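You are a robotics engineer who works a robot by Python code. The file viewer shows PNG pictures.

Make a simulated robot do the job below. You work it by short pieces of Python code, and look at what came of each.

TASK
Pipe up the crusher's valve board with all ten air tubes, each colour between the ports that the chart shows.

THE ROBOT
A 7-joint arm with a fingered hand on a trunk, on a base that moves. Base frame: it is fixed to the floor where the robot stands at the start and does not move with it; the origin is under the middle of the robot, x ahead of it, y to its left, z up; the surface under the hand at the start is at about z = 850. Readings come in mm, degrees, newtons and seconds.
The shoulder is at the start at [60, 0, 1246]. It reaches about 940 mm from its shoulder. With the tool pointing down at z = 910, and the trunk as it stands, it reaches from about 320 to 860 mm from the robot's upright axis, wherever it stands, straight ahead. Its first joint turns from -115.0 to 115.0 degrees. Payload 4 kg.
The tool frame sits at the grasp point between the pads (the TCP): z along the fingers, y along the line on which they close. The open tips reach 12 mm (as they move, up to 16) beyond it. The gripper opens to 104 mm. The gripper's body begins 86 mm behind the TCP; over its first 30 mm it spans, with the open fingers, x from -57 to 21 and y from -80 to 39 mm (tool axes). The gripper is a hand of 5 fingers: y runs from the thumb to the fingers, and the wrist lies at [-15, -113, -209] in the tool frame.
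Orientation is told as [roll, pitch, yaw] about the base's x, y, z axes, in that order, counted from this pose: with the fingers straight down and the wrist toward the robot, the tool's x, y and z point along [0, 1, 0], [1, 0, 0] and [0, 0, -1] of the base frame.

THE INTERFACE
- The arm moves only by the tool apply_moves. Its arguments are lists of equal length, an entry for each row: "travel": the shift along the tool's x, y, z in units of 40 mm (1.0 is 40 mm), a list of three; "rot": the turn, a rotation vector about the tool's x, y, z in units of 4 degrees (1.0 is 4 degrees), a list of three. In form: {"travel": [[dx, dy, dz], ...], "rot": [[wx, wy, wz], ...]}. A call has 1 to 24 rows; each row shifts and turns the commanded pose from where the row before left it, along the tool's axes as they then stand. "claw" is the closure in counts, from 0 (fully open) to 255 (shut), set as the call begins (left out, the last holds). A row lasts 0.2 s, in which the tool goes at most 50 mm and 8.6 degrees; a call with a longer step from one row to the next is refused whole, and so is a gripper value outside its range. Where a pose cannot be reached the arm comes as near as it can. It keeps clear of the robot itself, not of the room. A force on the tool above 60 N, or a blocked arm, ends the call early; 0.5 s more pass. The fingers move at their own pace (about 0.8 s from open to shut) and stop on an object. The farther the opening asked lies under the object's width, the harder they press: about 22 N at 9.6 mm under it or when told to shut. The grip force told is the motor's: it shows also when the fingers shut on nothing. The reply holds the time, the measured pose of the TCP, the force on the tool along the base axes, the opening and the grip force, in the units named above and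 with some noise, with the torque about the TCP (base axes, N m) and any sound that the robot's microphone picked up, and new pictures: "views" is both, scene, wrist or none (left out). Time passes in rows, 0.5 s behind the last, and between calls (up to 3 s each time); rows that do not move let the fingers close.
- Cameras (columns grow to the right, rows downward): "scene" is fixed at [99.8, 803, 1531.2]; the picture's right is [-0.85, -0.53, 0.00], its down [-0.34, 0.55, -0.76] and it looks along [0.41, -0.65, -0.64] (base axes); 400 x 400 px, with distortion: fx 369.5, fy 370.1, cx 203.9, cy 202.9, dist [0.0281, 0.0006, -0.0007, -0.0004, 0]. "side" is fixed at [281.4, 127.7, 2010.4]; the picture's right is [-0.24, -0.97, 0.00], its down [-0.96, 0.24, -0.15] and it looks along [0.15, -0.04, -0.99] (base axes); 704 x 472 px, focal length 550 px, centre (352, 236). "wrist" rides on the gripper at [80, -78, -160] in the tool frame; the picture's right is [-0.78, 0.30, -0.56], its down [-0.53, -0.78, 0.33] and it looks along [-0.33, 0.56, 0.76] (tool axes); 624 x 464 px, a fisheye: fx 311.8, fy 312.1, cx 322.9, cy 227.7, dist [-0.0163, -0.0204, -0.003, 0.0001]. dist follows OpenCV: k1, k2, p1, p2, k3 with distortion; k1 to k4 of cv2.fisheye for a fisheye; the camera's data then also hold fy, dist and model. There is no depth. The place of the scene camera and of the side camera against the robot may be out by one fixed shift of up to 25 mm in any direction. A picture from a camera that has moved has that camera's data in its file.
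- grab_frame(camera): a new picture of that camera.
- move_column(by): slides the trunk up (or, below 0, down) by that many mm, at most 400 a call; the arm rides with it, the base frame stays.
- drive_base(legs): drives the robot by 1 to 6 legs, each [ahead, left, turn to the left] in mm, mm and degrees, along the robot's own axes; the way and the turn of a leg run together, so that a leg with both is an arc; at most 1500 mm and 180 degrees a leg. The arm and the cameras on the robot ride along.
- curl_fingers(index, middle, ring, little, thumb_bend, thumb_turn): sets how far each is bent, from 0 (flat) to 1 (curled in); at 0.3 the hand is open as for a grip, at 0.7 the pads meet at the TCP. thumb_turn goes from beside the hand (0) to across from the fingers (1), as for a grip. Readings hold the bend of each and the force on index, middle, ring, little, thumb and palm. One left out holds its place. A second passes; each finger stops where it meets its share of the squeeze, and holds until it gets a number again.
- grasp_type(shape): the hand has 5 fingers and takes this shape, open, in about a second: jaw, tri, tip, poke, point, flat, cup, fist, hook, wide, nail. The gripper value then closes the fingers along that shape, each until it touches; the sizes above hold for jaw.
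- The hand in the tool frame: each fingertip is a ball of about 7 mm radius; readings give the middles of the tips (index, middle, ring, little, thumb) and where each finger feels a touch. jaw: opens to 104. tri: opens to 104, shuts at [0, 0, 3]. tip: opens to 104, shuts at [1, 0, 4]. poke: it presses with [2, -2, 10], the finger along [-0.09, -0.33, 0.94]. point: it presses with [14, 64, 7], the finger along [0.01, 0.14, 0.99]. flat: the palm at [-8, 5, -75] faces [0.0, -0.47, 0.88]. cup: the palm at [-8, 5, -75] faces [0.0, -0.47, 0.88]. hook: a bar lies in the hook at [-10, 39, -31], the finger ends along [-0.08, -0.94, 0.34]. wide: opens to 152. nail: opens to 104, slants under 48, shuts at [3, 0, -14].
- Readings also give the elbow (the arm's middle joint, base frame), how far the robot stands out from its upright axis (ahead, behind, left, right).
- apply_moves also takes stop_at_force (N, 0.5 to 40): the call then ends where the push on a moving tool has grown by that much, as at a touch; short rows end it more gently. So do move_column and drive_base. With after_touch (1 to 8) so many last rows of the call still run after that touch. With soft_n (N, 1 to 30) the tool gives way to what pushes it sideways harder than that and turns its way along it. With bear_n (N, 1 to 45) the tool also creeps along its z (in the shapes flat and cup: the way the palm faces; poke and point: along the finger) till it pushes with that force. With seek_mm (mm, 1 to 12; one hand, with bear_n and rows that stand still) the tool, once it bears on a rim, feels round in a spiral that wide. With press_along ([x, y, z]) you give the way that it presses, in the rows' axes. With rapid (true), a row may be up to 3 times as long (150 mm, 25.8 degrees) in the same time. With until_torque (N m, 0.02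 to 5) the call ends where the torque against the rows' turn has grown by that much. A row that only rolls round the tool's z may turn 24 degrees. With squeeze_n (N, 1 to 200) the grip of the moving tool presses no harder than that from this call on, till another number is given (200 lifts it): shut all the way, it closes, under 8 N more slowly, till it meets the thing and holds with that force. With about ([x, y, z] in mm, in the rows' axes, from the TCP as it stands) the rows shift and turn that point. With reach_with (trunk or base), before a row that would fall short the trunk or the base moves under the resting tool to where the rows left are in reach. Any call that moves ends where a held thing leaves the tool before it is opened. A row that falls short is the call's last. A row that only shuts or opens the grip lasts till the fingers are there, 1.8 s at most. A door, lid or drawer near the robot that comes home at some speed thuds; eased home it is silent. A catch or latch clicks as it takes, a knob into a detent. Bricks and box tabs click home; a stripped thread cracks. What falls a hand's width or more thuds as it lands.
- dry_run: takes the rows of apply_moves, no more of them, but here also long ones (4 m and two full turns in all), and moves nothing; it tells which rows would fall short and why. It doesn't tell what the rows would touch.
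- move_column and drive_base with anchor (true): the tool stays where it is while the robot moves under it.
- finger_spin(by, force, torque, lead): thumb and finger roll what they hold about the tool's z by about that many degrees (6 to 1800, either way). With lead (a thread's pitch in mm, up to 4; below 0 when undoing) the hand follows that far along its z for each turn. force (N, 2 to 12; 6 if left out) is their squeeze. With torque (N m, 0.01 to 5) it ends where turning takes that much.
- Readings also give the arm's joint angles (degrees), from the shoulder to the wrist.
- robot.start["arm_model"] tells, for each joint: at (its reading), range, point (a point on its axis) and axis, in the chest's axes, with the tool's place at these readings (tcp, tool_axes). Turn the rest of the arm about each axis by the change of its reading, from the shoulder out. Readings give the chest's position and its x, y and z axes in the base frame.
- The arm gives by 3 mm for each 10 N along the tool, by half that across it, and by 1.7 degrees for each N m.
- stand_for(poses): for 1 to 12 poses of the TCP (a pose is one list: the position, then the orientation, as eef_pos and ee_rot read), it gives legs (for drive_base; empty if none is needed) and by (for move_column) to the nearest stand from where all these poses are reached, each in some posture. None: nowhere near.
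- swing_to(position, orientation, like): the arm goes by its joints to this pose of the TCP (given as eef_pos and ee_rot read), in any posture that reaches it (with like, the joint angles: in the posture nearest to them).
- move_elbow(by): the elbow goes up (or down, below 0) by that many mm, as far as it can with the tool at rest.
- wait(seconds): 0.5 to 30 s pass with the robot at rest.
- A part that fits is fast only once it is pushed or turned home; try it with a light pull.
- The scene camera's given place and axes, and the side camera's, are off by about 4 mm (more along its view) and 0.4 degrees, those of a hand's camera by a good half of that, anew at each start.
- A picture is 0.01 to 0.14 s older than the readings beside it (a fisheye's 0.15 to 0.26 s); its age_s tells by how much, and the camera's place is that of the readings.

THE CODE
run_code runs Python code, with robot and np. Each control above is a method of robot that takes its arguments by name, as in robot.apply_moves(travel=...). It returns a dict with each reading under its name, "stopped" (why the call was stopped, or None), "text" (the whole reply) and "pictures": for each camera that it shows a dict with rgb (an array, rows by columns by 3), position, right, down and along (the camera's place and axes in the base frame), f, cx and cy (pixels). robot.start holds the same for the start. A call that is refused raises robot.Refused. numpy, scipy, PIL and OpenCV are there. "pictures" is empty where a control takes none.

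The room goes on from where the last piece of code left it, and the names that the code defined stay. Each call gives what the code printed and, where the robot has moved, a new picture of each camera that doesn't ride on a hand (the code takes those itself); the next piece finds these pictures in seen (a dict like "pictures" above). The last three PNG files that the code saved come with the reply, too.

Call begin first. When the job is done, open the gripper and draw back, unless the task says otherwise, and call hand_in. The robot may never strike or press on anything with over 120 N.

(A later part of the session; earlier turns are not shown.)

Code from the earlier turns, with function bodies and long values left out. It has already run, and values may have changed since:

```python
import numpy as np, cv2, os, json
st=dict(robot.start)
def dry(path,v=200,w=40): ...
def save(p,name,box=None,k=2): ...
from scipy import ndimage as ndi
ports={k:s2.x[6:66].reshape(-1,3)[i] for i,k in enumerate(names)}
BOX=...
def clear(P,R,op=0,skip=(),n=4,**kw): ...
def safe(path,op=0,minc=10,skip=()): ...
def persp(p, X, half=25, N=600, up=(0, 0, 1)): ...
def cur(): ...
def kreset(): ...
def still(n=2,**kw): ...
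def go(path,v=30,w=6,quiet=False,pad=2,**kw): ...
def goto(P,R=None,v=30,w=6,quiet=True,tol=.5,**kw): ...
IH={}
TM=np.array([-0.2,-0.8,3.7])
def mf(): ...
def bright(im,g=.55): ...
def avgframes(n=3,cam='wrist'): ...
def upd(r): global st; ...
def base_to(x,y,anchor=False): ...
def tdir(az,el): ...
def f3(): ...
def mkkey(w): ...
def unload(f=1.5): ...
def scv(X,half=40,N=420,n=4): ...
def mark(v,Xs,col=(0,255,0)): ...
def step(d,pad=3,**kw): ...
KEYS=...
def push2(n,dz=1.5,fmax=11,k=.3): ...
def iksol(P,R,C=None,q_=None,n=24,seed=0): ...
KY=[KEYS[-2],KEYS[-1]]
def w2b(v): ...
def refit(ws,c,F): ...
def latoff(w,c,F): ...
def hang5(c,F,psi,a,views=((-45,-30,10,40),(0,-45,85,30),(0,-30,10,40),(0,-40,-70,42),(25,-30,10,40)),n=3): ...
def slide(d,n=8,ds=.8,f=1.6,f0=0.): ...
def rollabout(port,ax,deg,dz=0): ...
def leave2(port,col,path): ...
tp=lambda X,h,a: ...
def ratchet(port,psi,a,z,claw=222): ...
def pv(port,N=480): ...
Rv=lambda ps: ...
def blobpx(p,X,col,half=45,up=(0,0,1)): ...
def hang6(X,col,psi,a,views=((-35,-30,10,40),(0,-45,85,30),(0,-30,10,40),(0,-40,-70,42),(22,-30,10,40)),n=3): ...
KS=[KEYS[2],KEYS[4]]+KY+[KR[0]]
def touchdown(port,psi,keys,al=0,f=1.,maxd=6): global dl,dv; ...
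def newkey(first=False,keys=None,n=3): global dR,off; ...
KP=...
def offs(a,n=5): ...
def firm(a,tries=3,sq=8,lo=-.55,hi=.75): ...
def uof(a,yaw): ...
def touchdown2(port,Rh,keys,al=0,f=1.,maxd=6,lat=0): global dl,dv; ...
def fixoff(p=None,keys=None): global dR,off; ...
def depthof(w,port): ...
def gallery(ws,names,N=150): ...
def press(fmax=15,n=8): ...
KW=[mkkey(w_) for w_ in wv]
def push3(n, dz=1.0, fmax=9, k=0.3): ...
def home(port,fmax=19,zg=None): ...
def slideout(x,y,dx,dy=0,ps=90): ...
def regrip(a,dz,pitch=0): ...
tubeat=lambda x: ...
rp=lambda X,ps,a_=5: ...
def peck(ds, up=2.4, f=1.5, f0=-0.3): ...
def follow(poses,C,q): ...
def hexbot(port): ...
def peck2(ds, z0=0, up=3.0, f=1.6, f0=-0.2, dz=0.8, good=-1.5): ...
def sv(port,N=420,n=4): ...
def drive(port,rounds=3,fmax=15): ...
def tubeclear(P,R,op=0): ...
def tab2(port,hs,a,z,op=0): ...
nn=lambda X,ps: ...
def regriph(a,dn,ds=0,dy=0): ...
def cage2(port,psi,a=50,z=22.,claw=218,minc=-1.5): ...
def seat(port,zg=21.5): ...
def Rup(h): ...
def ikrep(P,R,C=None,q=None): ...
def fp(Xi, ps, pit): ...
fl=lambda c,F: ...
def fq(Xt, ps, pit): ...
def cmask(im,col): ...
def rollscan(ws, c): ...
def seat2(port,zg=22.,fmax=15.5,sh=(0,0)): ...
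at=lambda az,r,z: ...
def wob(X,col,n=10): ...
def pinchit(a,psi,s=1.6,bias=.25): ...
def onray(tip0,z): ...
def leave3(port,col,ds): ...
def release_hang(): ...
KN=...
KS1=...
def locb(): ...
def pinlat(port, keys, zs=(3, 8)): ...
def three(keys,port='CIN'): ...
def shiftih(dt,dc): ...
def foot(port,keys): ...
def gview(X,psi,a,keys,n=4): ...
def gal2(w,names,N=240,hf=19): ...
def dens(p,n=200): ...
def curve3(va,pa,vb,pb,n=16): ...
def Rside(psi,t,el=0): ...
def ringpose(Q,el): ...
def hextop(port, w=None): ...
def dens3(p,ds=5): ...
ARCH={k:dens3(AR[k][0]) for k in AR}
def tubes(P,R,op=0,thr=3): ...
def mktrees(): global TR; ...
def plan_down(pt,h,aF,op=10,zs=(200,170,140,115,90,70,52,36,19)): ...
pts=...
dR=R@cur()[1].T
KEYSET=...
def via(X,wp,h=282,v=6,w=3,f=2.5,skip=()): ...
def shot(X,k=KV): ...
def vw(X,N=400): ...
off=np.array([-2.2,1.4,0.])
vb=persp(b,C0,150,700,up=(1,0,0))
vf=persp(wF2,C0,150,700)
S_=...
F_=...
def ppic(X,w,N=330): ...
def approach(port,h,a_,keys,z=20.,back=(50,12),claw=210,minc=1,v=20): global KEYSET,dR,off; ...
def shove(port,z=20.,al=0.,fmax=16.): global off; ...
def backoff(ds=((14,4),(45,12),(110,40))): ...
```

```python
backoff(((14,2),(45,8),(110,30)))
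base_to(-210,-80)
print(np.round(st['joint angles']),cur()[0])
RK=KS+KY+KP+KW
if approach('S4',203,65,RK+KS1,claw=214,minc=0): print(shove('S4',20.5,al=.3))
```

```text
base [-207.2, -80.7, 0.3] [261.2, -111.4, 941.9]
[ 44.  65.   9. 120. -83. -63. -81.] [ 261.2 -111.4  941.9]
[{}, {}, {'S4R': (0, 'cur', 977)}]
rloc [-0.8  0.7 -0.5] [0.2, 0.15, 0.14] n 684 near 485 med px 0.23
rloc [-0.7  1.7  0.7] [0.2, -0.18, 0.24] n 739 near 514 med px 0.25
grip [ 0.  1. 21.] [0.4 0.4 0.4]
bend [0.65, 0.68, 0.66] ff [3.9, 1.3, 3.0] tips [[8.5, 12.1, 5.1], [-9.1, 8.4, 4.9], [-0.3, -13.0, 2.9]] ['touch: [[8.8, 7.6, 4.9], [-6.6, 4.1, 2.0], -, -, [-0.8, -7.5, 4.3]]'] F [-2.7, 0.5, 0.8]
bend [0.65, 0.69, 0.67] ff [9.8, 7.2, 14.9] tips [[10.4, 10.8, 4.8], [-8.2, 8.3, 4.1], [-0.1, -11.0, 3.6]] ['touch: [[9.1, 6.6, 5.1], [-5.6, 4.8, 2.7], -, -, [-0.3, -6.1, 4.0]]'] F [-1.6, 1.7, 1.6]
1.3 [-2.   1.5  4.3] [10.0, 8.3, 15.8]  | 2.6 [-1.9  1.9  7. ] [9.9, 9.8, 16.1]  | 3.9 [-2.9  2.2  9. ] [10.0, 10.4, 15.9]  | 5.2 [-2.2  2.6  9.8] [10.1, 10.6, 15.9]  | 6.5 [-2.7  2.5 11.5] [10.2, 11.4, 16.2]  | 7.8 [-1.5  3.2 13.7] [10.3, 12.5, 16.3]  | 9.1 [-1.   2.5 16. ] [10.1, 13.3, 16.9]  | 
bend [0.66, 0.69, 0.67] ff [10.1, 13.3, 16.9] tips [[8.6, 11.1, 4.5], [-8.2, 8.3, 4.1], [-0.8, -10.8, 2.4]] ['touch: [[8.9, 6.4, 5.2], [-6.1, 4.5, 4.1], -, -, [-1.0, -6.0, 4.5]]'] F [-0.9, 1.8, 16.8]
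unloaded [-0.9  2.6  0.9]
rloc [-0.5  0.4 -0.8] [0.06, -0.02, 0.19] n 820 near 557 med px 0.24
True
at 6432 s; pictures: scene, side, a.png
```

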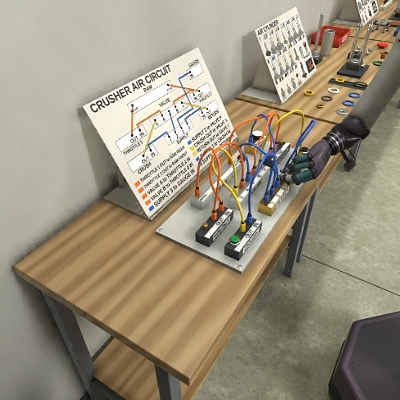

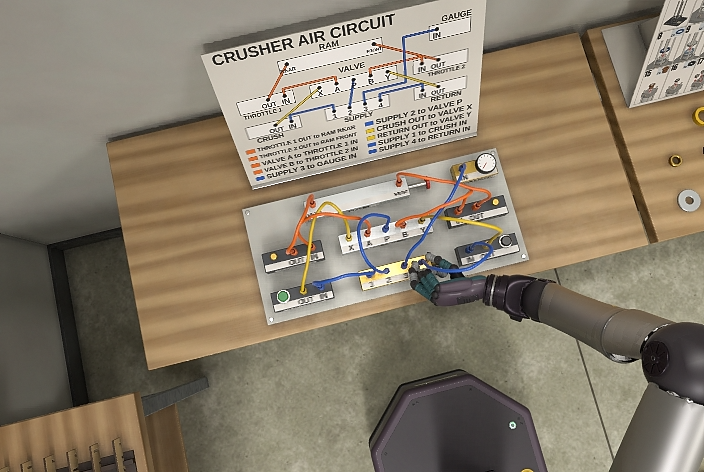

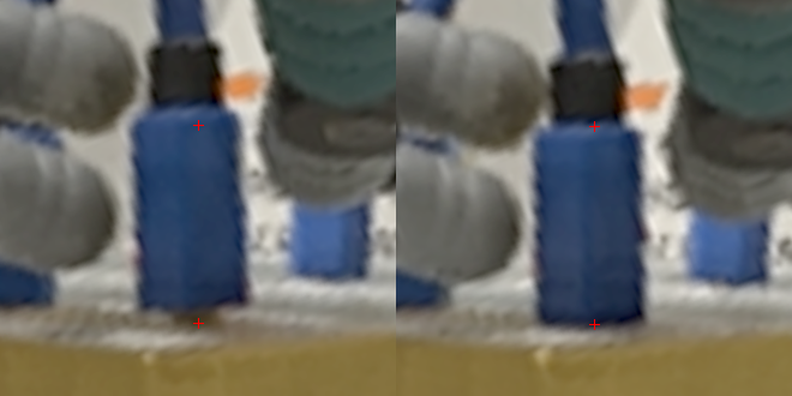

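```python
backoff(((14,2),(45,6),(110,20)))
print({k:np.round(v).tolist() for k,v in BOX.items() if k.startswith(('btn','k','g'))})
for h in (165,172,180):
    P,R=tp(ports['RIN']+[0,0,20],h,58);print(h,clear(P,R,op=6,n=3,skip=('RIN',)),tubes(P,R,4,4))
if approach('RIN',172,58,RK+KS1,claw=212,minc=0): print(shove('RIN',20.5,al=.3))
```

```text
{'gauge': [515, 554, -240, -145, 850, 892], 'k1': [448, 464, 246, 262, 850, 907], 'k2': [448, 464, -217, -201, 850, 907], 'btn1': [358, 390, 238, 270, 850, 905], 'btn2': [358, 390, -225, -193, 850, 905]}
165 [(5.8, 'index', 'ret'), (9.3, 'thumb', 'P_ROUT'), (13.3, 'thumb', 'ret')] {}
172 [(5.8, 'index', 'ret'), (7.8, 'thumb', 'P_ROUT'), (13.3, 'thumb', 'ret')] {}
180 [(5.6, 'thumb', 'P_ROUT'), (5.8, 'index', 'ret'), (13.3, 'thumb', 'ret')] {}
[{}, {}, {}]
rloc [-0.3  0.5 -0.6] [-0.01, -0.03, 0.02] n 694 near 618 med px 0.25
rloc [ 1.   1.1 -0.6] [0.31, 0.1, 0.09] n 683 near 615 med px 0.23
grip [ 1.4  0.8 19.5] [-0.3 -0.6 -0.1]
bend [0.68, 0.68, 0.66] ff [1.4, 1.4, 3.3] tips [[8.9, 9.4, 2.9], [-8.9, 9.5, 4.4], [-0.4, -12.7, 2.5]] ['touch: [[8.1, 5.4, 6.6], [-5.9, 5.2, 3.7], -, -, [-1.3, -7.0, 4.1]]'] F [0.0, -0.3, -0.6]
bend [0.68, 0.69, 0.67] ff [5.0, 4.4, 10.2] tips [[8.7, 9.2, 4.3], [-8.9, 9.5, 4.4], [-1.0, -12.0, 3.7]] ['touch: [[8.0, 5.0, 6.1], [-8.1, 3.8, 2.2], -, -, [-0.9, -6.3, 3.8]]'] F [-0.3, -0.5, -0.1]
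1.3 [-0.4 -0.3  0.8] [4.6, 4.6, 10.2]  | 2.6 [-1.4  0.2  4.3] [8.7, 7.5, 14.0]  | 3.9 [-1.6  1.7  6.3] [9.3, 8.2, 13.9]  | 5.2 [-1.6  1.6  8.4] [9.3, 8.9, 13.9]  | 6.5 [-1.1  2.   9. ] [8.9, 9.3, 13.4]  | 7.8 [-1.8  1.5 11. ] [8.6, 10.2, 14.7]  | 9.1 [-2.4  1.3 11.6] [9.0, 10.3, 15.1]  | 10.4 [-2.1  0.9 15.2] [8.7, 12.1, 16.4]  | 
bend [0.7, 0.7, 0.67] ff [8.7, 12.1, 16.4] tips [[7.4, 7.5, 3.0], [-8.3, 7.7, 4.0], [-1.6, -12.0, 2.7]] ['touch: [[7.3, 2.8, 5.1], [-5.4, 3.8, 3.1], -, -, [-3.7, -8.4, 4.4]]'] F [-3.4, 0.6, 16.3]
unloaded [-1.   2.4  0.6]
rloc [-0.6  0.5  0.2] [0.04, 0.02, 0.1] n 765 near 666 med px 0.22
True
at 6464 s; pictures: scene, side, a.png
```

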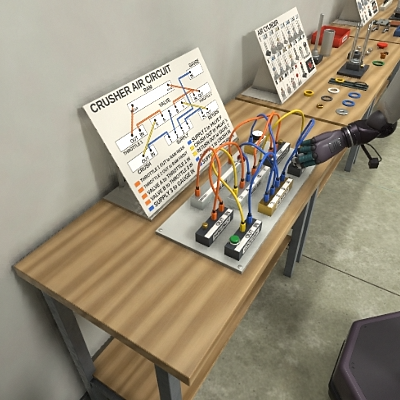

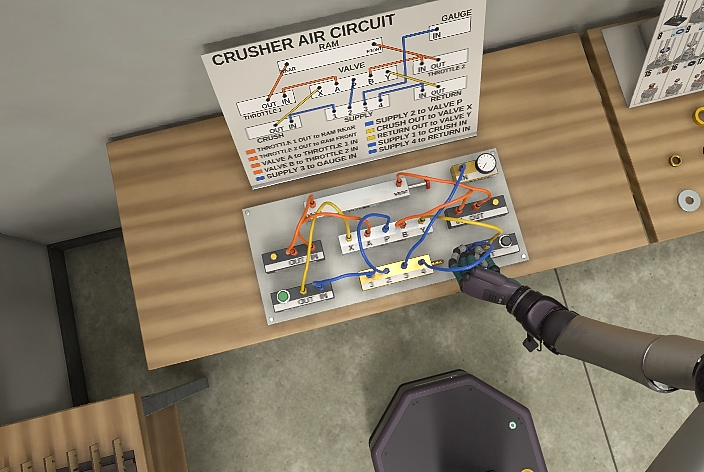

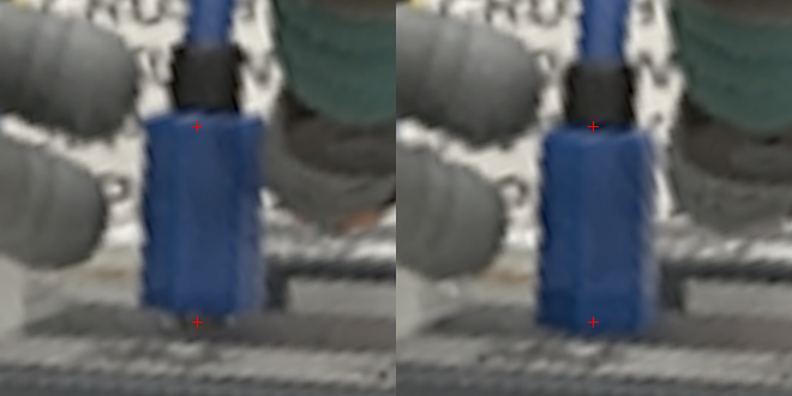

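```python
backoff(((14,2),(45,8),(110,30)))
for h in (185,195,205,215,225,240):
    for a_ in (50,58):
        P,R=tp(ports['ROUT']+[0,0,20.5],h,a_);P2,_=tp(ports['ROUT']+[0,0,15],h,a_)
        print(h,a_,[c for c in clear(P,R,op=6,n=12,skip=('ROUT',)) if c[2] in('btn2','P_RIN')][:2],[c for c in clear(P2,R,op=0,n=20,skip=('ROUT',)) if c[2]=='btn2'][:1],tubes(P,R,4,4))
```

```text
185 50 [(-3.1, 'mid', 'P_RIN'), (6.8, 'thumb', 'btn2')] [(4.8, 'thumb', 'btn2')] {'S4R': (2, 'mid', 928)}
185 58 [(-1.6, 'mid', 'P_RIN'), (6.3, 'thumb', 'btn2')] [(3.7, 'thumb', 'btn2')] {'S4R': (3, 'mid', 928), 'YR': (4, 'mid', 921)}
195 50 [(1.2, 'mid', 'P_RIN'), (6.6, 'thumb', 'btn2')] [(4.1, 'thumb', 'btn2')] {}
195 58 [(2.6, 'mid', 'P_RIN'), (6.1, 'thumb', 'btn2')] [(2.8, 'thumb', 'btn2')] {'YR': (4, 'mid', 921)}
205 50 [(4.7, 'mid', 'P_RIN'), (6.8, 'thumb', 'btn2')] [(3.8, 'thumb', 'btn2')] {}
205 58 [(5.9, 'mid', 'P_RIN'), (6.0, 'thumb', 'btn2')] [(2.4, 'thumb', 'btn2')] {}
215 50 [(7.3, 'mid', 'P_RIN'), (7.4, 'thumb', 'btn2')] [(3.8, 'thumb', 'btn2')] {}
215 58 [(6.2, 'thumb', 'btn2'), (8.1, 'mid', 'P_RIN')] [(2.3, 'thumb', 'btn2')] {}
225 50 [(7.9, 'thumb', 'btn2'), (9.1, 'mid', 'P_RIN')] [(4.2, 'thumb', 'btn2')] {'YR': (3, 'cur', 975)}
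225 58 [(6.6, 'thumb', 'btn2'), (10.0, 'mid', 'P_RIN')] [(2.4, 'thumb', 'btn2')] {}
240 50 [(9.3, 'thumb', 'btn2'), (12.6, 'mid', 'P_RIN')] [(5.2, 'thumb', 'btn2')] {'YR': (2, 'cur', 975)}
240 58 [(7.7, 'thumb', 'btn2'), (13.6, 'mid', 'P_RIN')] [(3.1, 'thumb', 'btn2')] {}
at 6470 s; pictures: scene, side
```

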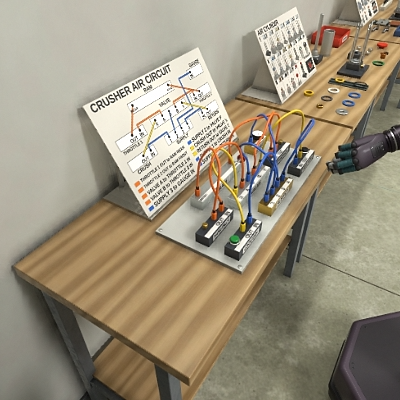

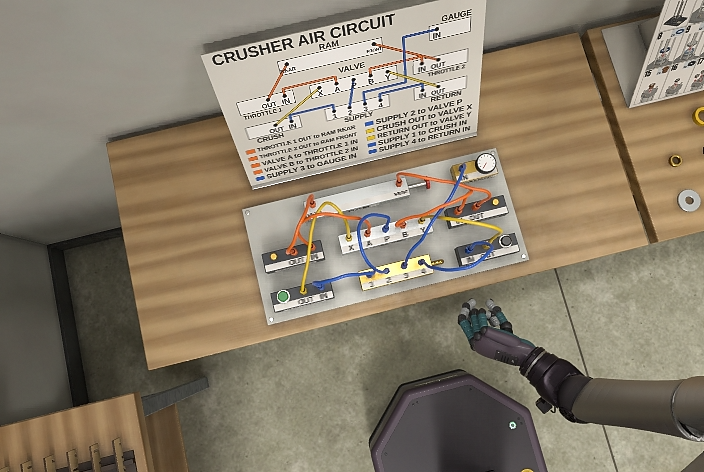

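```python
if approach('ROUT',205,50,RK+KS1,z=21.5,claw=214,minc=2): print(shove('ROUT',21.3,al=.3))
print(np.round(st['joint angles']),st['elbow'])
```

```text
[{}, {}, {}]
rloc [ 0.8  2.2 -1.7] [-0.02, -0.11, 0.03] n 430 near 119 med px 0.25
rloc [-0.3  2.5 -1.1] [0.31, 0.06, 0.07] n 586 near 245 med px 0.24
grip [-0.7  0.2 22.3] [ 0.2 -0.   0. ]
bend [0.66, 0.68, 0.68] ff [1.9, 2.2, 4.0] tips [[8.7, 9.7, 5.4], [-8.1, 10.1, 4.0], [0.5, -11.2, 2.9]] ['touch: [[8.2, 4.9, 6.5], [-6.4, 5.4, 3.8], -, -, [0.7, -6.0, 4.3]]'] F [0.2, -0.7, 0.3]
bend [0.67, 0.68, 0.68] ff [5.8, 4.9, 10.6] tips [[8.3, 9.2, 3.6], [-9.3, 9.5, 4.0], [-0.1, -11.1, 3.2]] ['touch: [[7.4, 5.7, 5.2], [-7.2, 5.0, 2.5], -, -, [-0.2, -5.4, 4.3]]'] F [-1.3, -0.5, -0.1]
1.3 [-0.  -0.6  0.6] [5.5, 5.4, 10.9]  | 2.6 [-0.4 -0.6  3.8] [7.7, 9.0, 16.2]  | 3.9 [-0.9 -0.7  6. ] [8.3, 9.7, 17.6]  | 5.2 [-1.8  0.2  8.4] [8.7, 10.9, 17.4]  | 6.5 [-1.9  0.2  8.8] [8.7, 11.2, 17.1]  | 7.8 [-2.3 -0.7  8. ] [7.8, 11.6, 16.3]  | 9.1 [-2.  -0.7 10.9] [7.9, 12.4, 16.8]  | 10.4 [-2.5 -1.  13.6] [8.0, 13.4, 17.2]  | 11.7 [-2.4 -0.5 15.7] [8.2, 14.2, 17.5]  | 
bend [0.7, 0.68, 0.68] ff [8.2, 14.2, 17.5] tips [[8.4, 7.6, 2.3], [-8.8, 10.0, 4.1], [-0.4, -9.9, 2.2]] ['touch: [[5.7, 5.0, 6.0], [-6.3, 5.7, 4.9], -, -, [-0.8, -4.2, 1.9]]'] F [-2.4, -0.9, 16.3]
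unloaded [-1.3 -1.5  1.1]
rloc [ 0.5  2.8 -1.5] [0.19, -0.07, 0.15] n 706 near 292 med px 0.19
True
[  32.   69.    1.   82. -116.  -68.  -32.] [129.7, -252.2, 1366.9]
at 6499 s; pictures: scene, side, a.png
```

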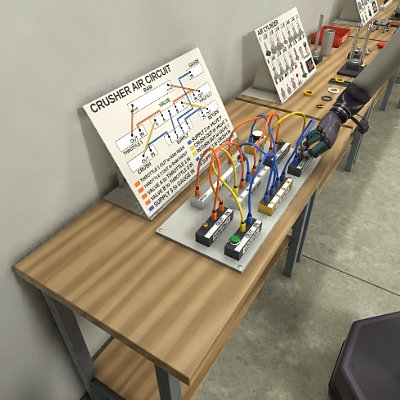

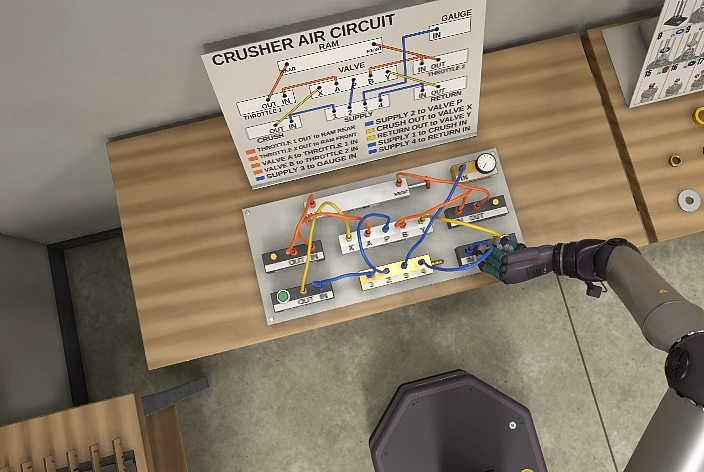

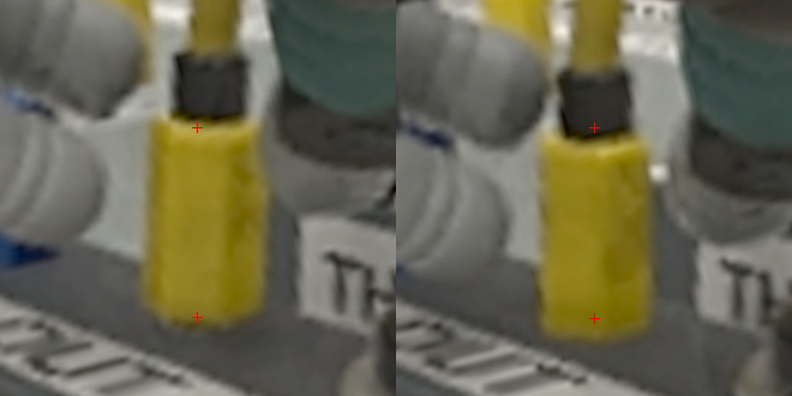

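```python
backoff(((14,4),(45,14),(110,50)))
q_=st['joint angles']
for pt,hs in (('T2OUT',(215,230,245,260)),('T2IN',(250,260,270,280))):
    for h in hs:
        for a_ in (50,60):
            P,R=tp(ports[pt]+[0,0,21],h,a_);n=-tdir(h,0)
            print(pt,h,a_,clear(P,R,op=6,n=2,skip=(pt,)),tubes(P,R,4,4),tubes(P-n*25+[0,0,5],R,8,2),tubes(P-n*50+[0,0,12],R,8,2),[(ikrep(P,R,C=[bx,-150,1240],q=[20,80,20,70,-130,-80,-10]) or [None])[0] for bx in (-150,-60)])
```

```text
T2OUT 215 50 [(4.6, 'index', 'P_ROUT'), (7.2, 'index', 't2')] {'YR': (-5, 'mid', 980), 'FT2': (-1, 'cur', 978)} {'YR': (-7, 'mid', 965)} {'YR': (-5, 'mid', 955)} [39, 42]
T2OUT 215 60 [(-2.4, 'index', 'P_ROUT'), (6.4, 'index', 't2')] {'YR': (-5, 'mid', 965)} {'YR': (-6, 'mid', 955)} {'YR': (-2, 'mid', 945)} [39, 42]
T2OUT 230 50 [(7.2, 'index', 't2'), (10.2, 'mid', 'P_T2IN')] {'FT2': (-3, 'cur', 978)} {} {} [27, 33]
T2OUT 230 60 [(6.4, 'index', 't2'), (7.8, 'thumb', 'k2')] {} {} {} [27, 31]
T2OUT 245 50 [(7.2, 'index', 't2'), (13.4, 'thumb', 'k2')] {'FT2': (-5, 'cur', 978)} {} {} [15, 23]
T2OUT 245 60 [(6.4, 'index', 't2'), (9.7, 'thumb', 'k2')] {} {} {} [13, 21]
T2OUT 260 50 [(7.2, 'index', 't2'), (14.4, 'thumb', 't2')] {'FT2': (-6, 'cur', 978)} {} {} [1, 14]
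T2OUT 260 60 [(6.4, 'index', 't2'), (14.3, 'thumb', 't2')] {'FT2': (4, 'cur', 973)} {} {} [0, 11]
T2IN 250 50 [(0.9, 'thumb', 'P_T2OUT'), (7.2, 'index', 't2')] {'BT2': (3, 'cur', 978), 'FT2': (2, 'thu', 939)} {'FT2': (-3, 'thu', 924)} {} [14, 23]
T2IN 250 60 [(0.1, 'thumb', 'P_T2OUT'), (6.4, 'index', 't2')] {'FT2': (0, 'cur', 963)} {'FT2': (-3, 'thu', 924)} {} [12, 21]
T2IN 260 50 [(7.2, 'index', 't2'), (7.3, 'thumb', 'P_T2OUT')] {'BT2': (1, 'cur', 978), 'FT2': (3, 'pal', 1002)} {'FT2': (-6, 'cur', 983)} {} [5, 17]
T2IN 260 60 [(6.4, 'index', 't2'), (6.5, 'thumb', 'P_T2OUT')] {'FT2': (-5, 'cur', 963)} {'FT2': (-3, 'cur', 978)} {} [1, 14]
T2IN 270 50 [(7.2, 'index', 't2'), (13.7, 'thumb', 'P_T2OUT')] {'BT2': (-1, 'cur', 978), 'FT2': (0, 'pal', 1002)} {'FT2': (-8, 'cur', 968)} {} [None, 11]
T2IN 270 60 [(6.4, 'index', 't2'), (12.8, 'thumb', 'P_T2OUT')] {'FT2': (-2, 'cur', 963)} {'FT2': (-8, 'cur', 963)} {} [None, 7]
T2IN 280 50 [(7.2, 'index', 't2'), (11.5, 'index', 'P_T2OUT')] {'BT2': (-3, 'cur', 978), 'FT2': (-2, 'pal', 1002)} {'FT2': (-4, 'cur', 963)} {'FT2': (1, 'mid', 934)} [None, 6]
T2IN 280 60 [(6.4, 'index', 't2'), (11.1, 'index', 'P_T2OUT')] {'FT2': (1, 'cur', 993)} {'FT2': (-8, 'cur', 978)} {'FT2': (1, 'mid', 934)} [None, 0]
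at 6505 s; pictures: scene, side
```

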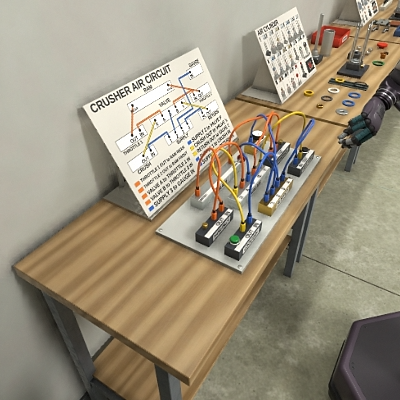

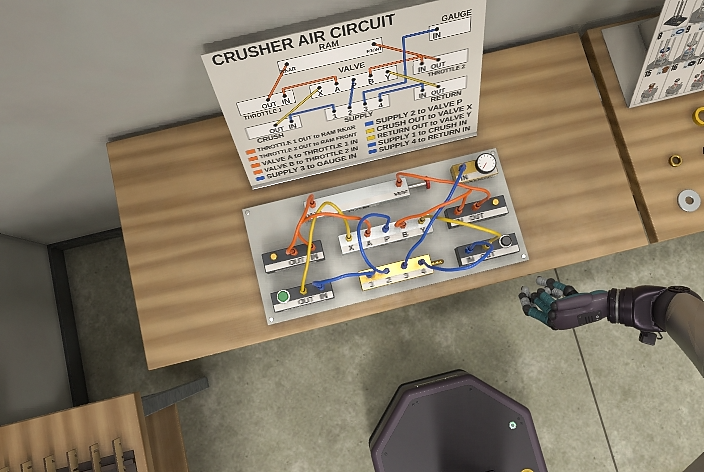

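```python
goto(*tp(np.array([250,-240,1020.]),215,55),v=25)
base_to(-60,-150)
P,R=tp(np.array([400,-270,970.]),232,58)
print(ikrep(P,R,q=st['joint angles']),np.round(st['joint angles']))
if safe([(P,R)],op=10):
    goto(P,R,v=20);print(np.round(st['joint angles']),st['elbow'])
    print([k['w']['position'].round().tolist() for k in KEYS if k['w']['position'][1]<-150])
    K3=[k for k in KEYS if k['w']['position'][1]<-150]+KEYSET[-2:]
    still(2);off=np.zeros(3);dR=np.eye(3);w=fixoff(avgframes(3),K3);save(bright(mark(persp(w,ports['T2OUT']+[0,0,20],110,700),pts),.8),'a.png',k=1)
```

```text
base [-59.3, -146.7, -0.0] [395.7, -311.2, 1020.8]
(22, [33, 65, -11, 84, -132, -93, -52], [269, -324, 1389]) [  44.   54.   -5.   93. -130.  -86.  -42.]
[  39.   64.   -3.   84. -138.  -90.  -49.] [248.9, -347.1, 1392.5]
[[579.0, -361.0, 1011.0], [194.0, -196.0, 995.0], [115.0, -150.0, 971.0], [146.0, -155.0, 975.0], [142.0, -173.0, 960.0]]
rloc [-1.3  3.5 -0.7] [0.21, -0.02, 0.01] n 299 near 30 med px 0.22
at 6512 s; pictures: scene, side, a.png
```

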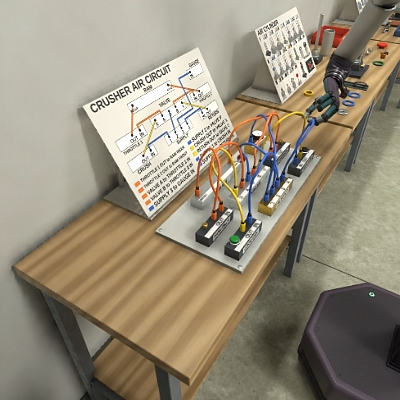

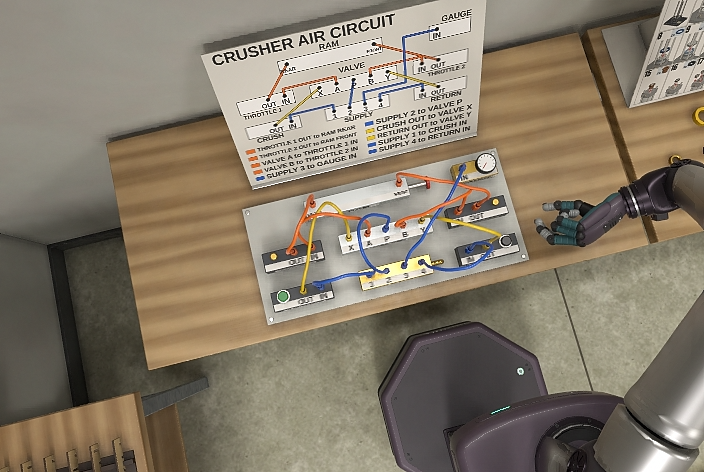

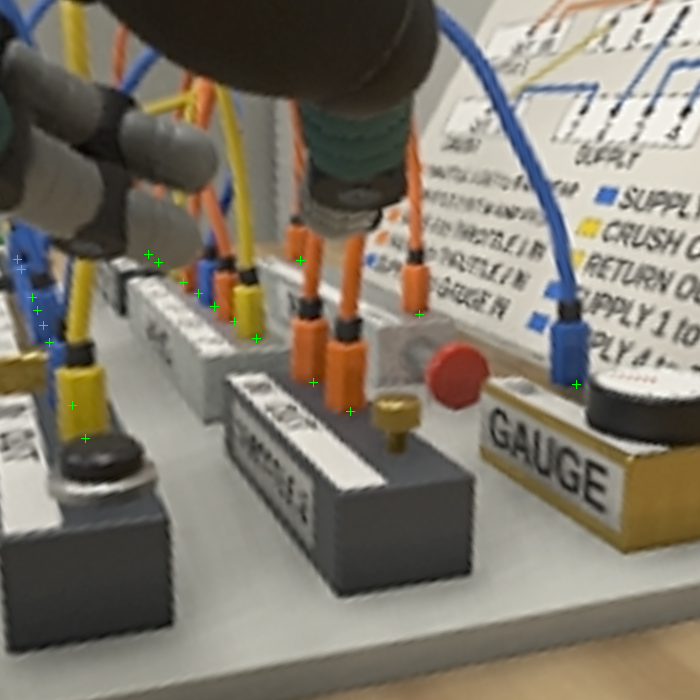

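```python
def latfix(port,col):
    # shift the pose estimate sideways so that the seen plug stands over its port
    global off
    X=ports[port];w=fixoff(avgframes(3));v=persp(w,X+[0,0,10],15,300);m=cmask(v['rgb'],col)[120:200].mean(0)>.5;lab,k=ndi.label(m)
    if k==0: print('not seen');return
    i=min(range(1,k+1),key=lambda j:abs(np.where(lab==j)[0].mean()-150));xs=np.where(lab==i)[0];d=((xs[0]+xs[-1])/2-149.5)/10;print('lateral %.1f width %.1f'%(d,len(xs)/10))
    if 10<len(xs)/10<15.5: off=off-v['right']*d
def shove2(port,a_,z=21.,al=0.3,fmax=16.,col=None):
    global off
    X=ports[port];n=cur()[1][:2,2];n=n/np.linalg.norm(n)
    if col: latfix(port,col)
    g=cur()[0]+off+dR@cur()[1]@TM-X;step(np.r_[n*al-g[:2],z-g[2]],pad=2)
    for it in range(3):
        still(7,claw=255,squeeze_n=3);f3();ff=st['finger forces']
        if min(ff[0],ff[1])<.5: m=(2. if ff[1]<.5 else -2.)*(1 if a_>40 else -1)*0;print('uneven');return False
        m,_=offs(a_,3)
        if abs(m)<1.3: break
        still(4,claw=214,squeeze_n=8);step(np.r_[n*np.clip(m*.9,-2.5,2.5),0],pad=2)
    else: return False
    still(3,squeeze_n=10);still(2,squeeze_n=16);f3()
    if min(st['finger forces'][0],st['finger forces'][1])<2: print('finger off');return False
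    f0=mf()[2];push2(10,1.3,max(f0,0)+fmax-1,k=0.);f3();unload(1.5);still(2,squeeze_n=9);still(4,claw=214);off=IH['off0'].copy()
    w=fixoff(avgframes(3));IH['pics'].append(ppic(X,w));save(np.hstack(IH['pics']),'a.png',k=1.2);return True
K3=K3+[mkkey(w)]
if approach('T2OUT',232,58,K3,z=21.5,claw=213,minc=2,back=(50,18)): print(shove2('T2OUT',58,21.,col='o'))
```

```text
[{}, {}, {}]
rloc [-1.4  3.6 -0. ] [0.27, 0.01, 0.37] n 279 near 36 med px 0.25
rloc [-2.2  3.5  0.6] [0.18, -0.07, 0.28] n 346 near 59 med px 0.20
grip [-0.6 -0.  21.8] [-0.1 -0.1  0.1]
rloc [-2.2  3.5  0.6] [0.18, -0.07, 0.28] n 478 near 100 med px 0.10
not seen
bend [0.66, 0.68, 0.67] ff [2.8, 1.3, 2.5] tips [[8.7, 12.2, 3.7], [-8.2, 10.5, 4.1], [0.0, -13.5, 3.3]] ['touch: [[7.3, 8.1, 7.5], [-4.8, 4.9, 4.1], -, -, [-0.8, -6.5, 4.4]]'] F [-2.3, -0.1, 0.3]
offs [ 3.8 -1.8  1.3] mean 1.17 [2.8 1.3 2.5] [12.2, 10.5, -13.5]
bend [0.67, 0.69, 0.67] ff [8.9, 5.6, 13.3] tips [[8.9, 9.8, 4.4], [-8.9, 8.2, 3.6], [0.8, -11.8, 3.7]] ['touch: [[8.1, 6.6, 6.6], [-7.8, 4.2, 2.5], -, -, [0.2, -5.6, 4.3]]'] F [-2.8, -1.1, 0.6]
1.3 [-2.6 -0.9  3.4] [9.4, 6.1, 14.6]  | 2.6 [-2.7 -0.9  6.2] [9.7, 6.9, 15.2]  | 3.9 [-2.7 -1.2  7.3] [10.0, 7.2, 15.3]  | 5.2 [-3.  -1.4  8.3] [10.0, 7.8, 15.4]  | 6.5 [-4.3 -0.8  9.7] [11.3, 8.4, 15.0]  | 7.8 [-3.6 -0.3 11.7] [10.4, 9.5, 15.7]  | 9.1 [-4.9 -0.4 13.9] [11.3, 10.8, 15.6]  | 10.4 [-5.5 -0.2 16.1] [11.8, 11.9, 15.7]  | 
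bend [0.67, 0.69, 0.67] ff [11.8, 11.9, 15.7] tips [[9.4, 8.3, 4.0], [-9.9, 8.5, 3.9], [-1.4, -10.7, 3.4]] ['touch: [[8.5, 5.7, 7.1], [-7.4, 5.1, 3.7], -, -, [-1.8, -5.9, 3.7]]'] F [-5.3, 0.0, 16.6]
unloaded [-3.4  0.6  0. ]
rloc [-2.   2.7  0.3] [0.13, -0.03, 0.04] n 454 near 91 med px 0.16
True
at 6539 s; pictures: scene, side, a.png
```

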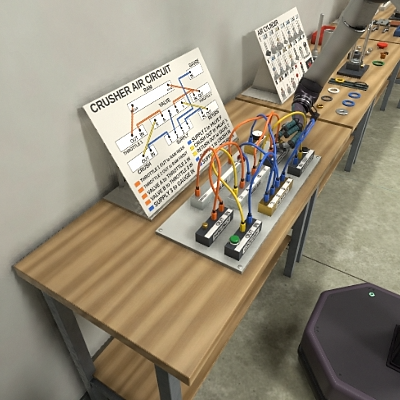

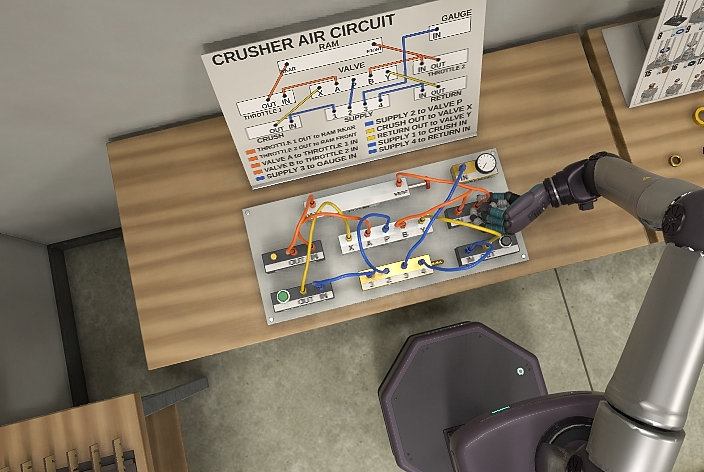

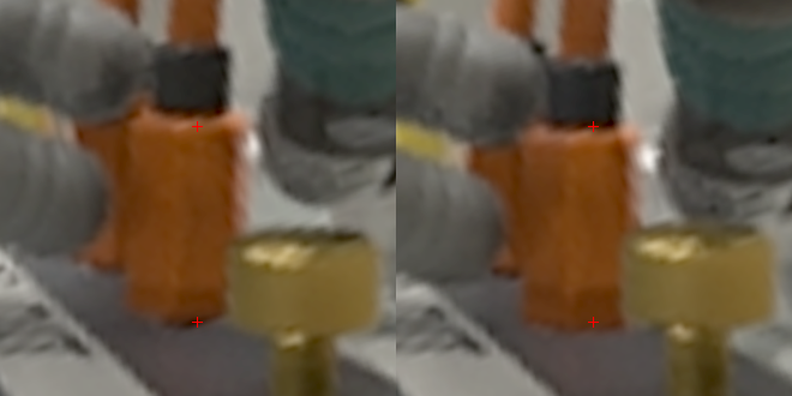

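```python
off=off+np.array([1.2,-.3,0]);still(2,claw=206);X=ports['T2IN'];Xo=ports['T2OUT']
wp=[tp(Xo+[0,0,27]-off,245,55),tp(Xo+[0,6,29]-off,259,52),tp(X+[-3,-16,26]-off,260,51),tp(X+[0,0,21.5]-off,260,50)];wp=[(P_,dR.T@R_) for P_,R_ in wp]
for P_,R_ in wp: print(clear(P_+off,R_,op=10,n=2,skip=('T2IN','T2OUT')),tubes(P_+off,R_,10,2))
if safe(wp,op=10,minc=1,skip=('T2IN','T2OUT')):
    r=go(wp,v=5,w=3,quiet=True,stop_at_force=2.5);still(2,claw=213);print(mf(),np.round(st['joint angles']))
    w=fixoff(avgframes(3));KEYSET=KEYSET+[mkkey(w)];print(cur()[0]+off+dR@cur()[1]@TM-X)
    save(np.hstack([bright(mark(persp(w,X+[0,0,35],70,640),pts),.75),scv(X+[0,0,60],100,640,n=3)['rgb']]),'a.png',k=1)
```

```text
[(12.8, 'index', 't2'), (17.1, 'thumb', 'k2')] {'FT2': (0, 'cur', 978)}
[(15.1, 'index', 't2'), (22.6, 'thumb', 't2')] {'FT2': (-9, 'cur', 983)}
[(12.2, 'index', 't2'), (19.3, 'thumb', 't2')] {'FT2': (-8, 'cur', 988)}
[(7.7, 'index', 't2'), (15.3, 'thumb', 't2')] {'BT2': (1, 'cur', 978)}
t 6544.3 pos [455.3, -137.5, 916.2] rot [-49.7, -0.1, 169.8] F [-1.4, -1.1, 0.5] T [0.06, -0.03, -0.02] w 20.6 ff [0.0, 0.0, 0.1, 0.1, 0.0, 0.1] stop stopped in row 20: the force on the tool changed by as much as was asked; the commanded pose now lies on the row's line, as far along as the tool got ['mean force: [-0.05, -2.02, -0.54]', "joints allow a turn about the tool's z of: [360.0, -140.0]", "stopped in row 20: the force on the tool changed by as much as was asked; the commanded pose now lies on the row's line, as far along as the tool got"]
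[-0.2 -1.   0.5] [  14.   74.   -3.   66. -144.  -92.  -41.]
rloc [-1.9  0.7  0.3] [0.18, 0.14, 0.37] n 40 near 14 med px 0.34
[-1.3 -4.4 22.3]
at 6545 s; pictures: scene, side, a.png
```

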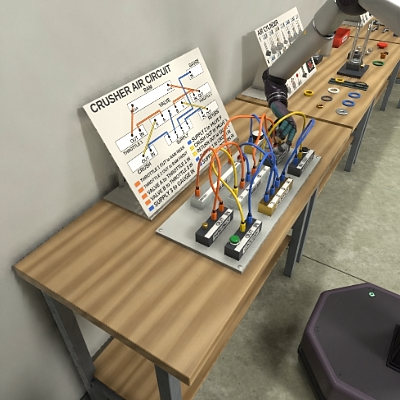

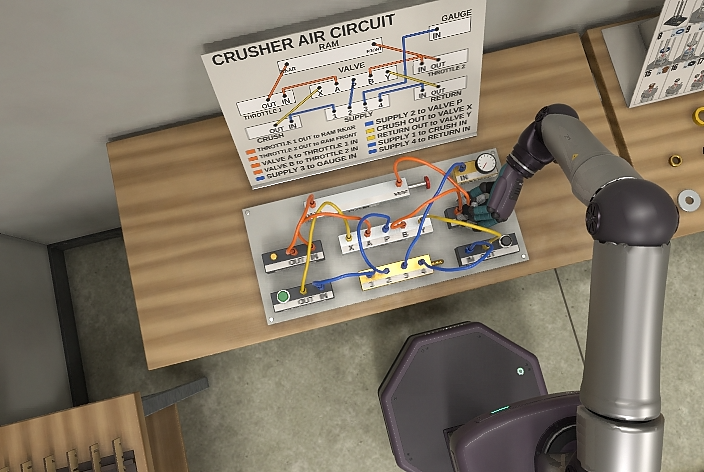

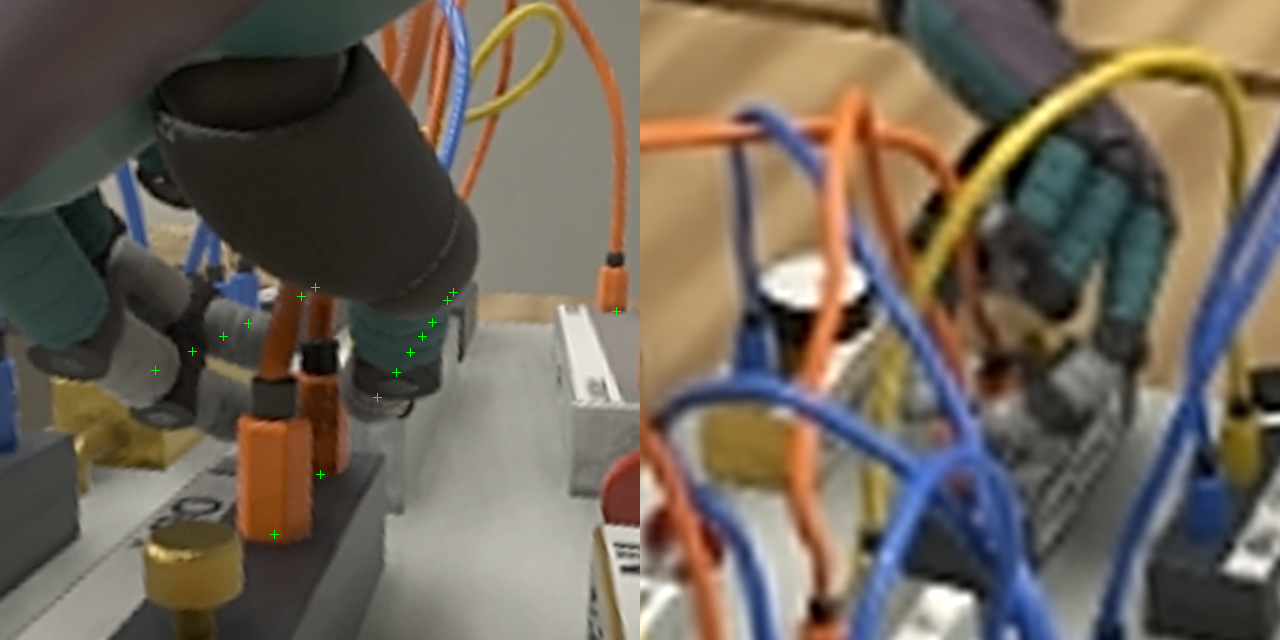

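```python
go([(cur()[0]+[1.2,4.4,-1.0],cur()[1])],v=2,quiet=True);still(2);print(mf());w=fixoff(avgframes(3));IH['pics']=[ppic(X,w)];IH['off0']=off.copy()
print(shove2('T2IN',50,21.))
```

```text
[-0.7 -2.7 -0.9]
rloc [-2.4  1.3  0.2] [0.18, 0.14, 0.36] n 54 near 21 med px 0.27
bend [0.68, 0.69, 0.68] ff [1.7, 2.3, 4.2] tips [[9.1, 9.7, 3.9], [-9.3, 6.2, 4.2], [0.2, -13.6, 3.8]] ['touch: [[6.9, 5.4, 6.1], [-5.2, 3.3, 2.1], -, -, [-0.6, -7.8, 4.2]]'] F [-0.2, -2.2, 1.3]
offs [ 3.2 -4.1  0.8] mean 0.17 [1.7 2.3 4.1] [9.7, 6.2, -13.6]
bend [0.69, 0.7, 0.67] ff [8.1, 6.9, 15.1] tips [[8.4, 7.9, 4.3], [-9.5, 6.6, 3.6], [0.1, -12.1, 3.5]] ['touch: [[7.2, 5.0, 6.3], [-6.7, 2.3, 3.3], -, -, [-0.4, -6.7, 3.9]]'] F [-1.5, -2.2, -0.5]
1.3 [-1.6 -2.2  2.5] [8.6, 7.2, 15.7]  | 2.6 [-1.6 -1.9  5.8] [9.1, 7.8, 15.9]  | 3.9 [-1.7 -1.7  8.8] [9.6, 8.6, 16.1]  | 5.2 [-2.4 -2.  10.5] [9.7, 9.4, 15.9]  | 6.5 [-2.5 -2.4 11.8] [10.0, 9.9, 16.2]  | 7.8 [-2.6 -2.2 14.6] [9.9, 11.2, 16.5]  | 9.1 [-2.9 -2.6 17.6] [9.9, 12.7, 16.8]  | 
bend [0.69, 0.7, 0.67] ff [9.9, 12.7, 16.8] tips [[8.4, 7.9, 4.3], [-8.5, 7.5, 4.7], [-0.8, -12.4, 2.8]] ['touch: [[7.1, 4.9, 5.5], [-7.1, 2.1, 4.1], -, -, [-1.9, -6.3, 4.3]]'] F [-2.7, -1.9, 17.4]
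unloaded [-1.6 -2.9  0.2]
rloc [-1.6  1.8 -0.4] [0.12, 0.14, 0.39] n 56 near 20 med px 0.26
True
at 6564 s; pictures: scene, side, a.png
```

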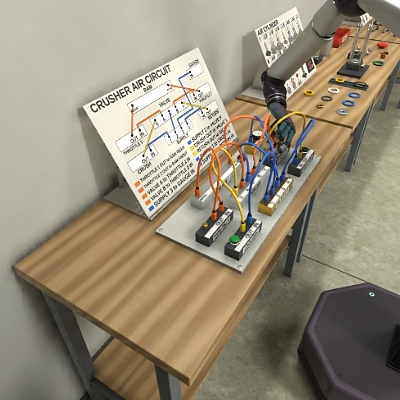

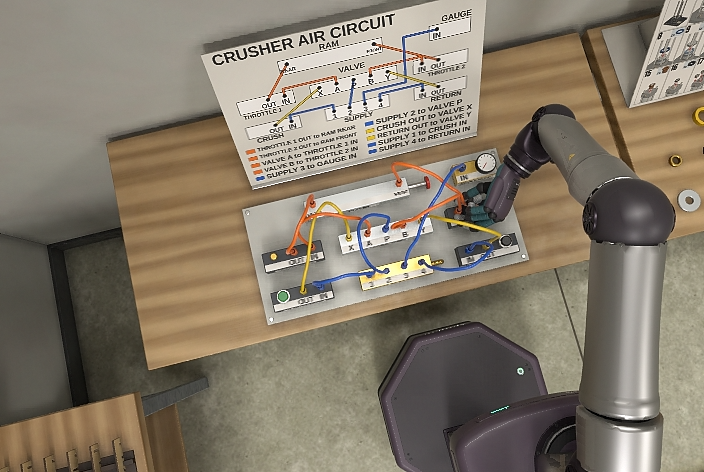

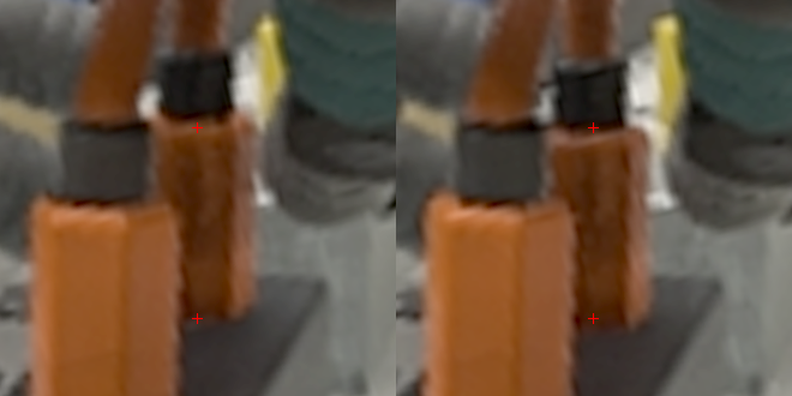

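```python
still(2,claw=206)
wp=[tp(X+[-3,-16,26]-off,260,51),tp(Xo+[0,6,29]-off,259,52),tp(Xo+[-4,-20,34]-off,256,53),tp(Xo+[-15,-60,50]-off,250,54),tp(Xo+[-30,-110,90]-off,240,55)];wp=[(P_,dR.T@R_) for P_,R_ in wp]
if safe(wp,op=10,minc=1,skip=('T2IN','T2OUT')):
    for q in wp:
        r=go([q],v=7,w=3,quiet=True,stop_at_force=4.5)
        if r['stopped']: break
upd(robot.wait(seconds=3));kreset();print(mf())
w=fixoff(avgframes(3));C0=np.array([470,-100,975.])
save(np.hstack([bright(persp(w,C0,120,640)['rgb'],.85),scv(C0,130,640,n=4)['rgb']]),'a.png',k=1)
for h in (45,60,75,90,105,240,255,270,285,300):
    for a_ in (15,25,35,50):
        P,R=tp(ports['FRONT']+[0,0,20],h,a_);t=tubes(P,R,4,4);c=clear(P,R,op=6,n=1,skip=('FRONT',))[0]
        if c[0]>2 and sum(4-v[0] for v in t.values())<16: print(h,a_,c,t,[(round(s[0][0]) if s else None) for s in [iksol(P,R,C=[bx,by,1300],n=4) for bx,by in ((-10,0),(-80,150))]])
```

```text
[ 0.   0.1 -0.1]
rloc [-1.4  4.8 -1.6] [0.22, -0.11, 0.12] n 575 near 102 med px 0.16
45 15 (11.0, 'index', 'ram') {'FT2': (-5, 'pal', 1014)} [59, 75]
45 25 (9.6, 'index', 'ram') {'FT2': (-8, 'cur', 976)} [67, 69]
45 35 (8.2, 'index', 'ram') {'FT2': (-9, 'cur', 966)} [71, 61]
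45 50 (6.4, 'index', 'ram') {'T1R': (4, 'wri', 1029), 'FT2': (-3, 'cur', 976)} [53, 46]
60 15 (11.2, 'index', 'ram') {'FT2': (-5, 'pal', 1017)} [47, 63]
105 35 (7.8, 'index', 'ram') {'FT2': (-7, 'cur', 961)} [17, 59]
240 50 (6.1, 'index', 'ram') {'S3G': (-3, 'pal', 987), 'FT2': (0, 'pal', 1026)} [28, None]
255 15 (10.3, 'index', 'ram') {'FT2': (-11, 'pal', 1014)} [20, None]
255 50 (6.1, 'index', 'ram') {'FT2': (3, 'pal', 1026)} [19, None]
270 15 (10.3, 'index', 'ram') {'FT2': (-11, 'pal', 1011)} [20, None]
270 25 (9.0, 'index', 'ram') {'FT2': (-11, 'pal', 1014)} [19, None]
270 35 (7.7, 'index', 'ram') {'FT2': (-10, 'pal', 1022)} [16, None]
270 50 (6.1, 'index', 'ram') {} [7, None]
285 35 (5.9, 'cam', 'chart') {'FT2': (-8, 'cur', 976)} [10, None]
at 6577 s; pictures: scene, side, a.png
```

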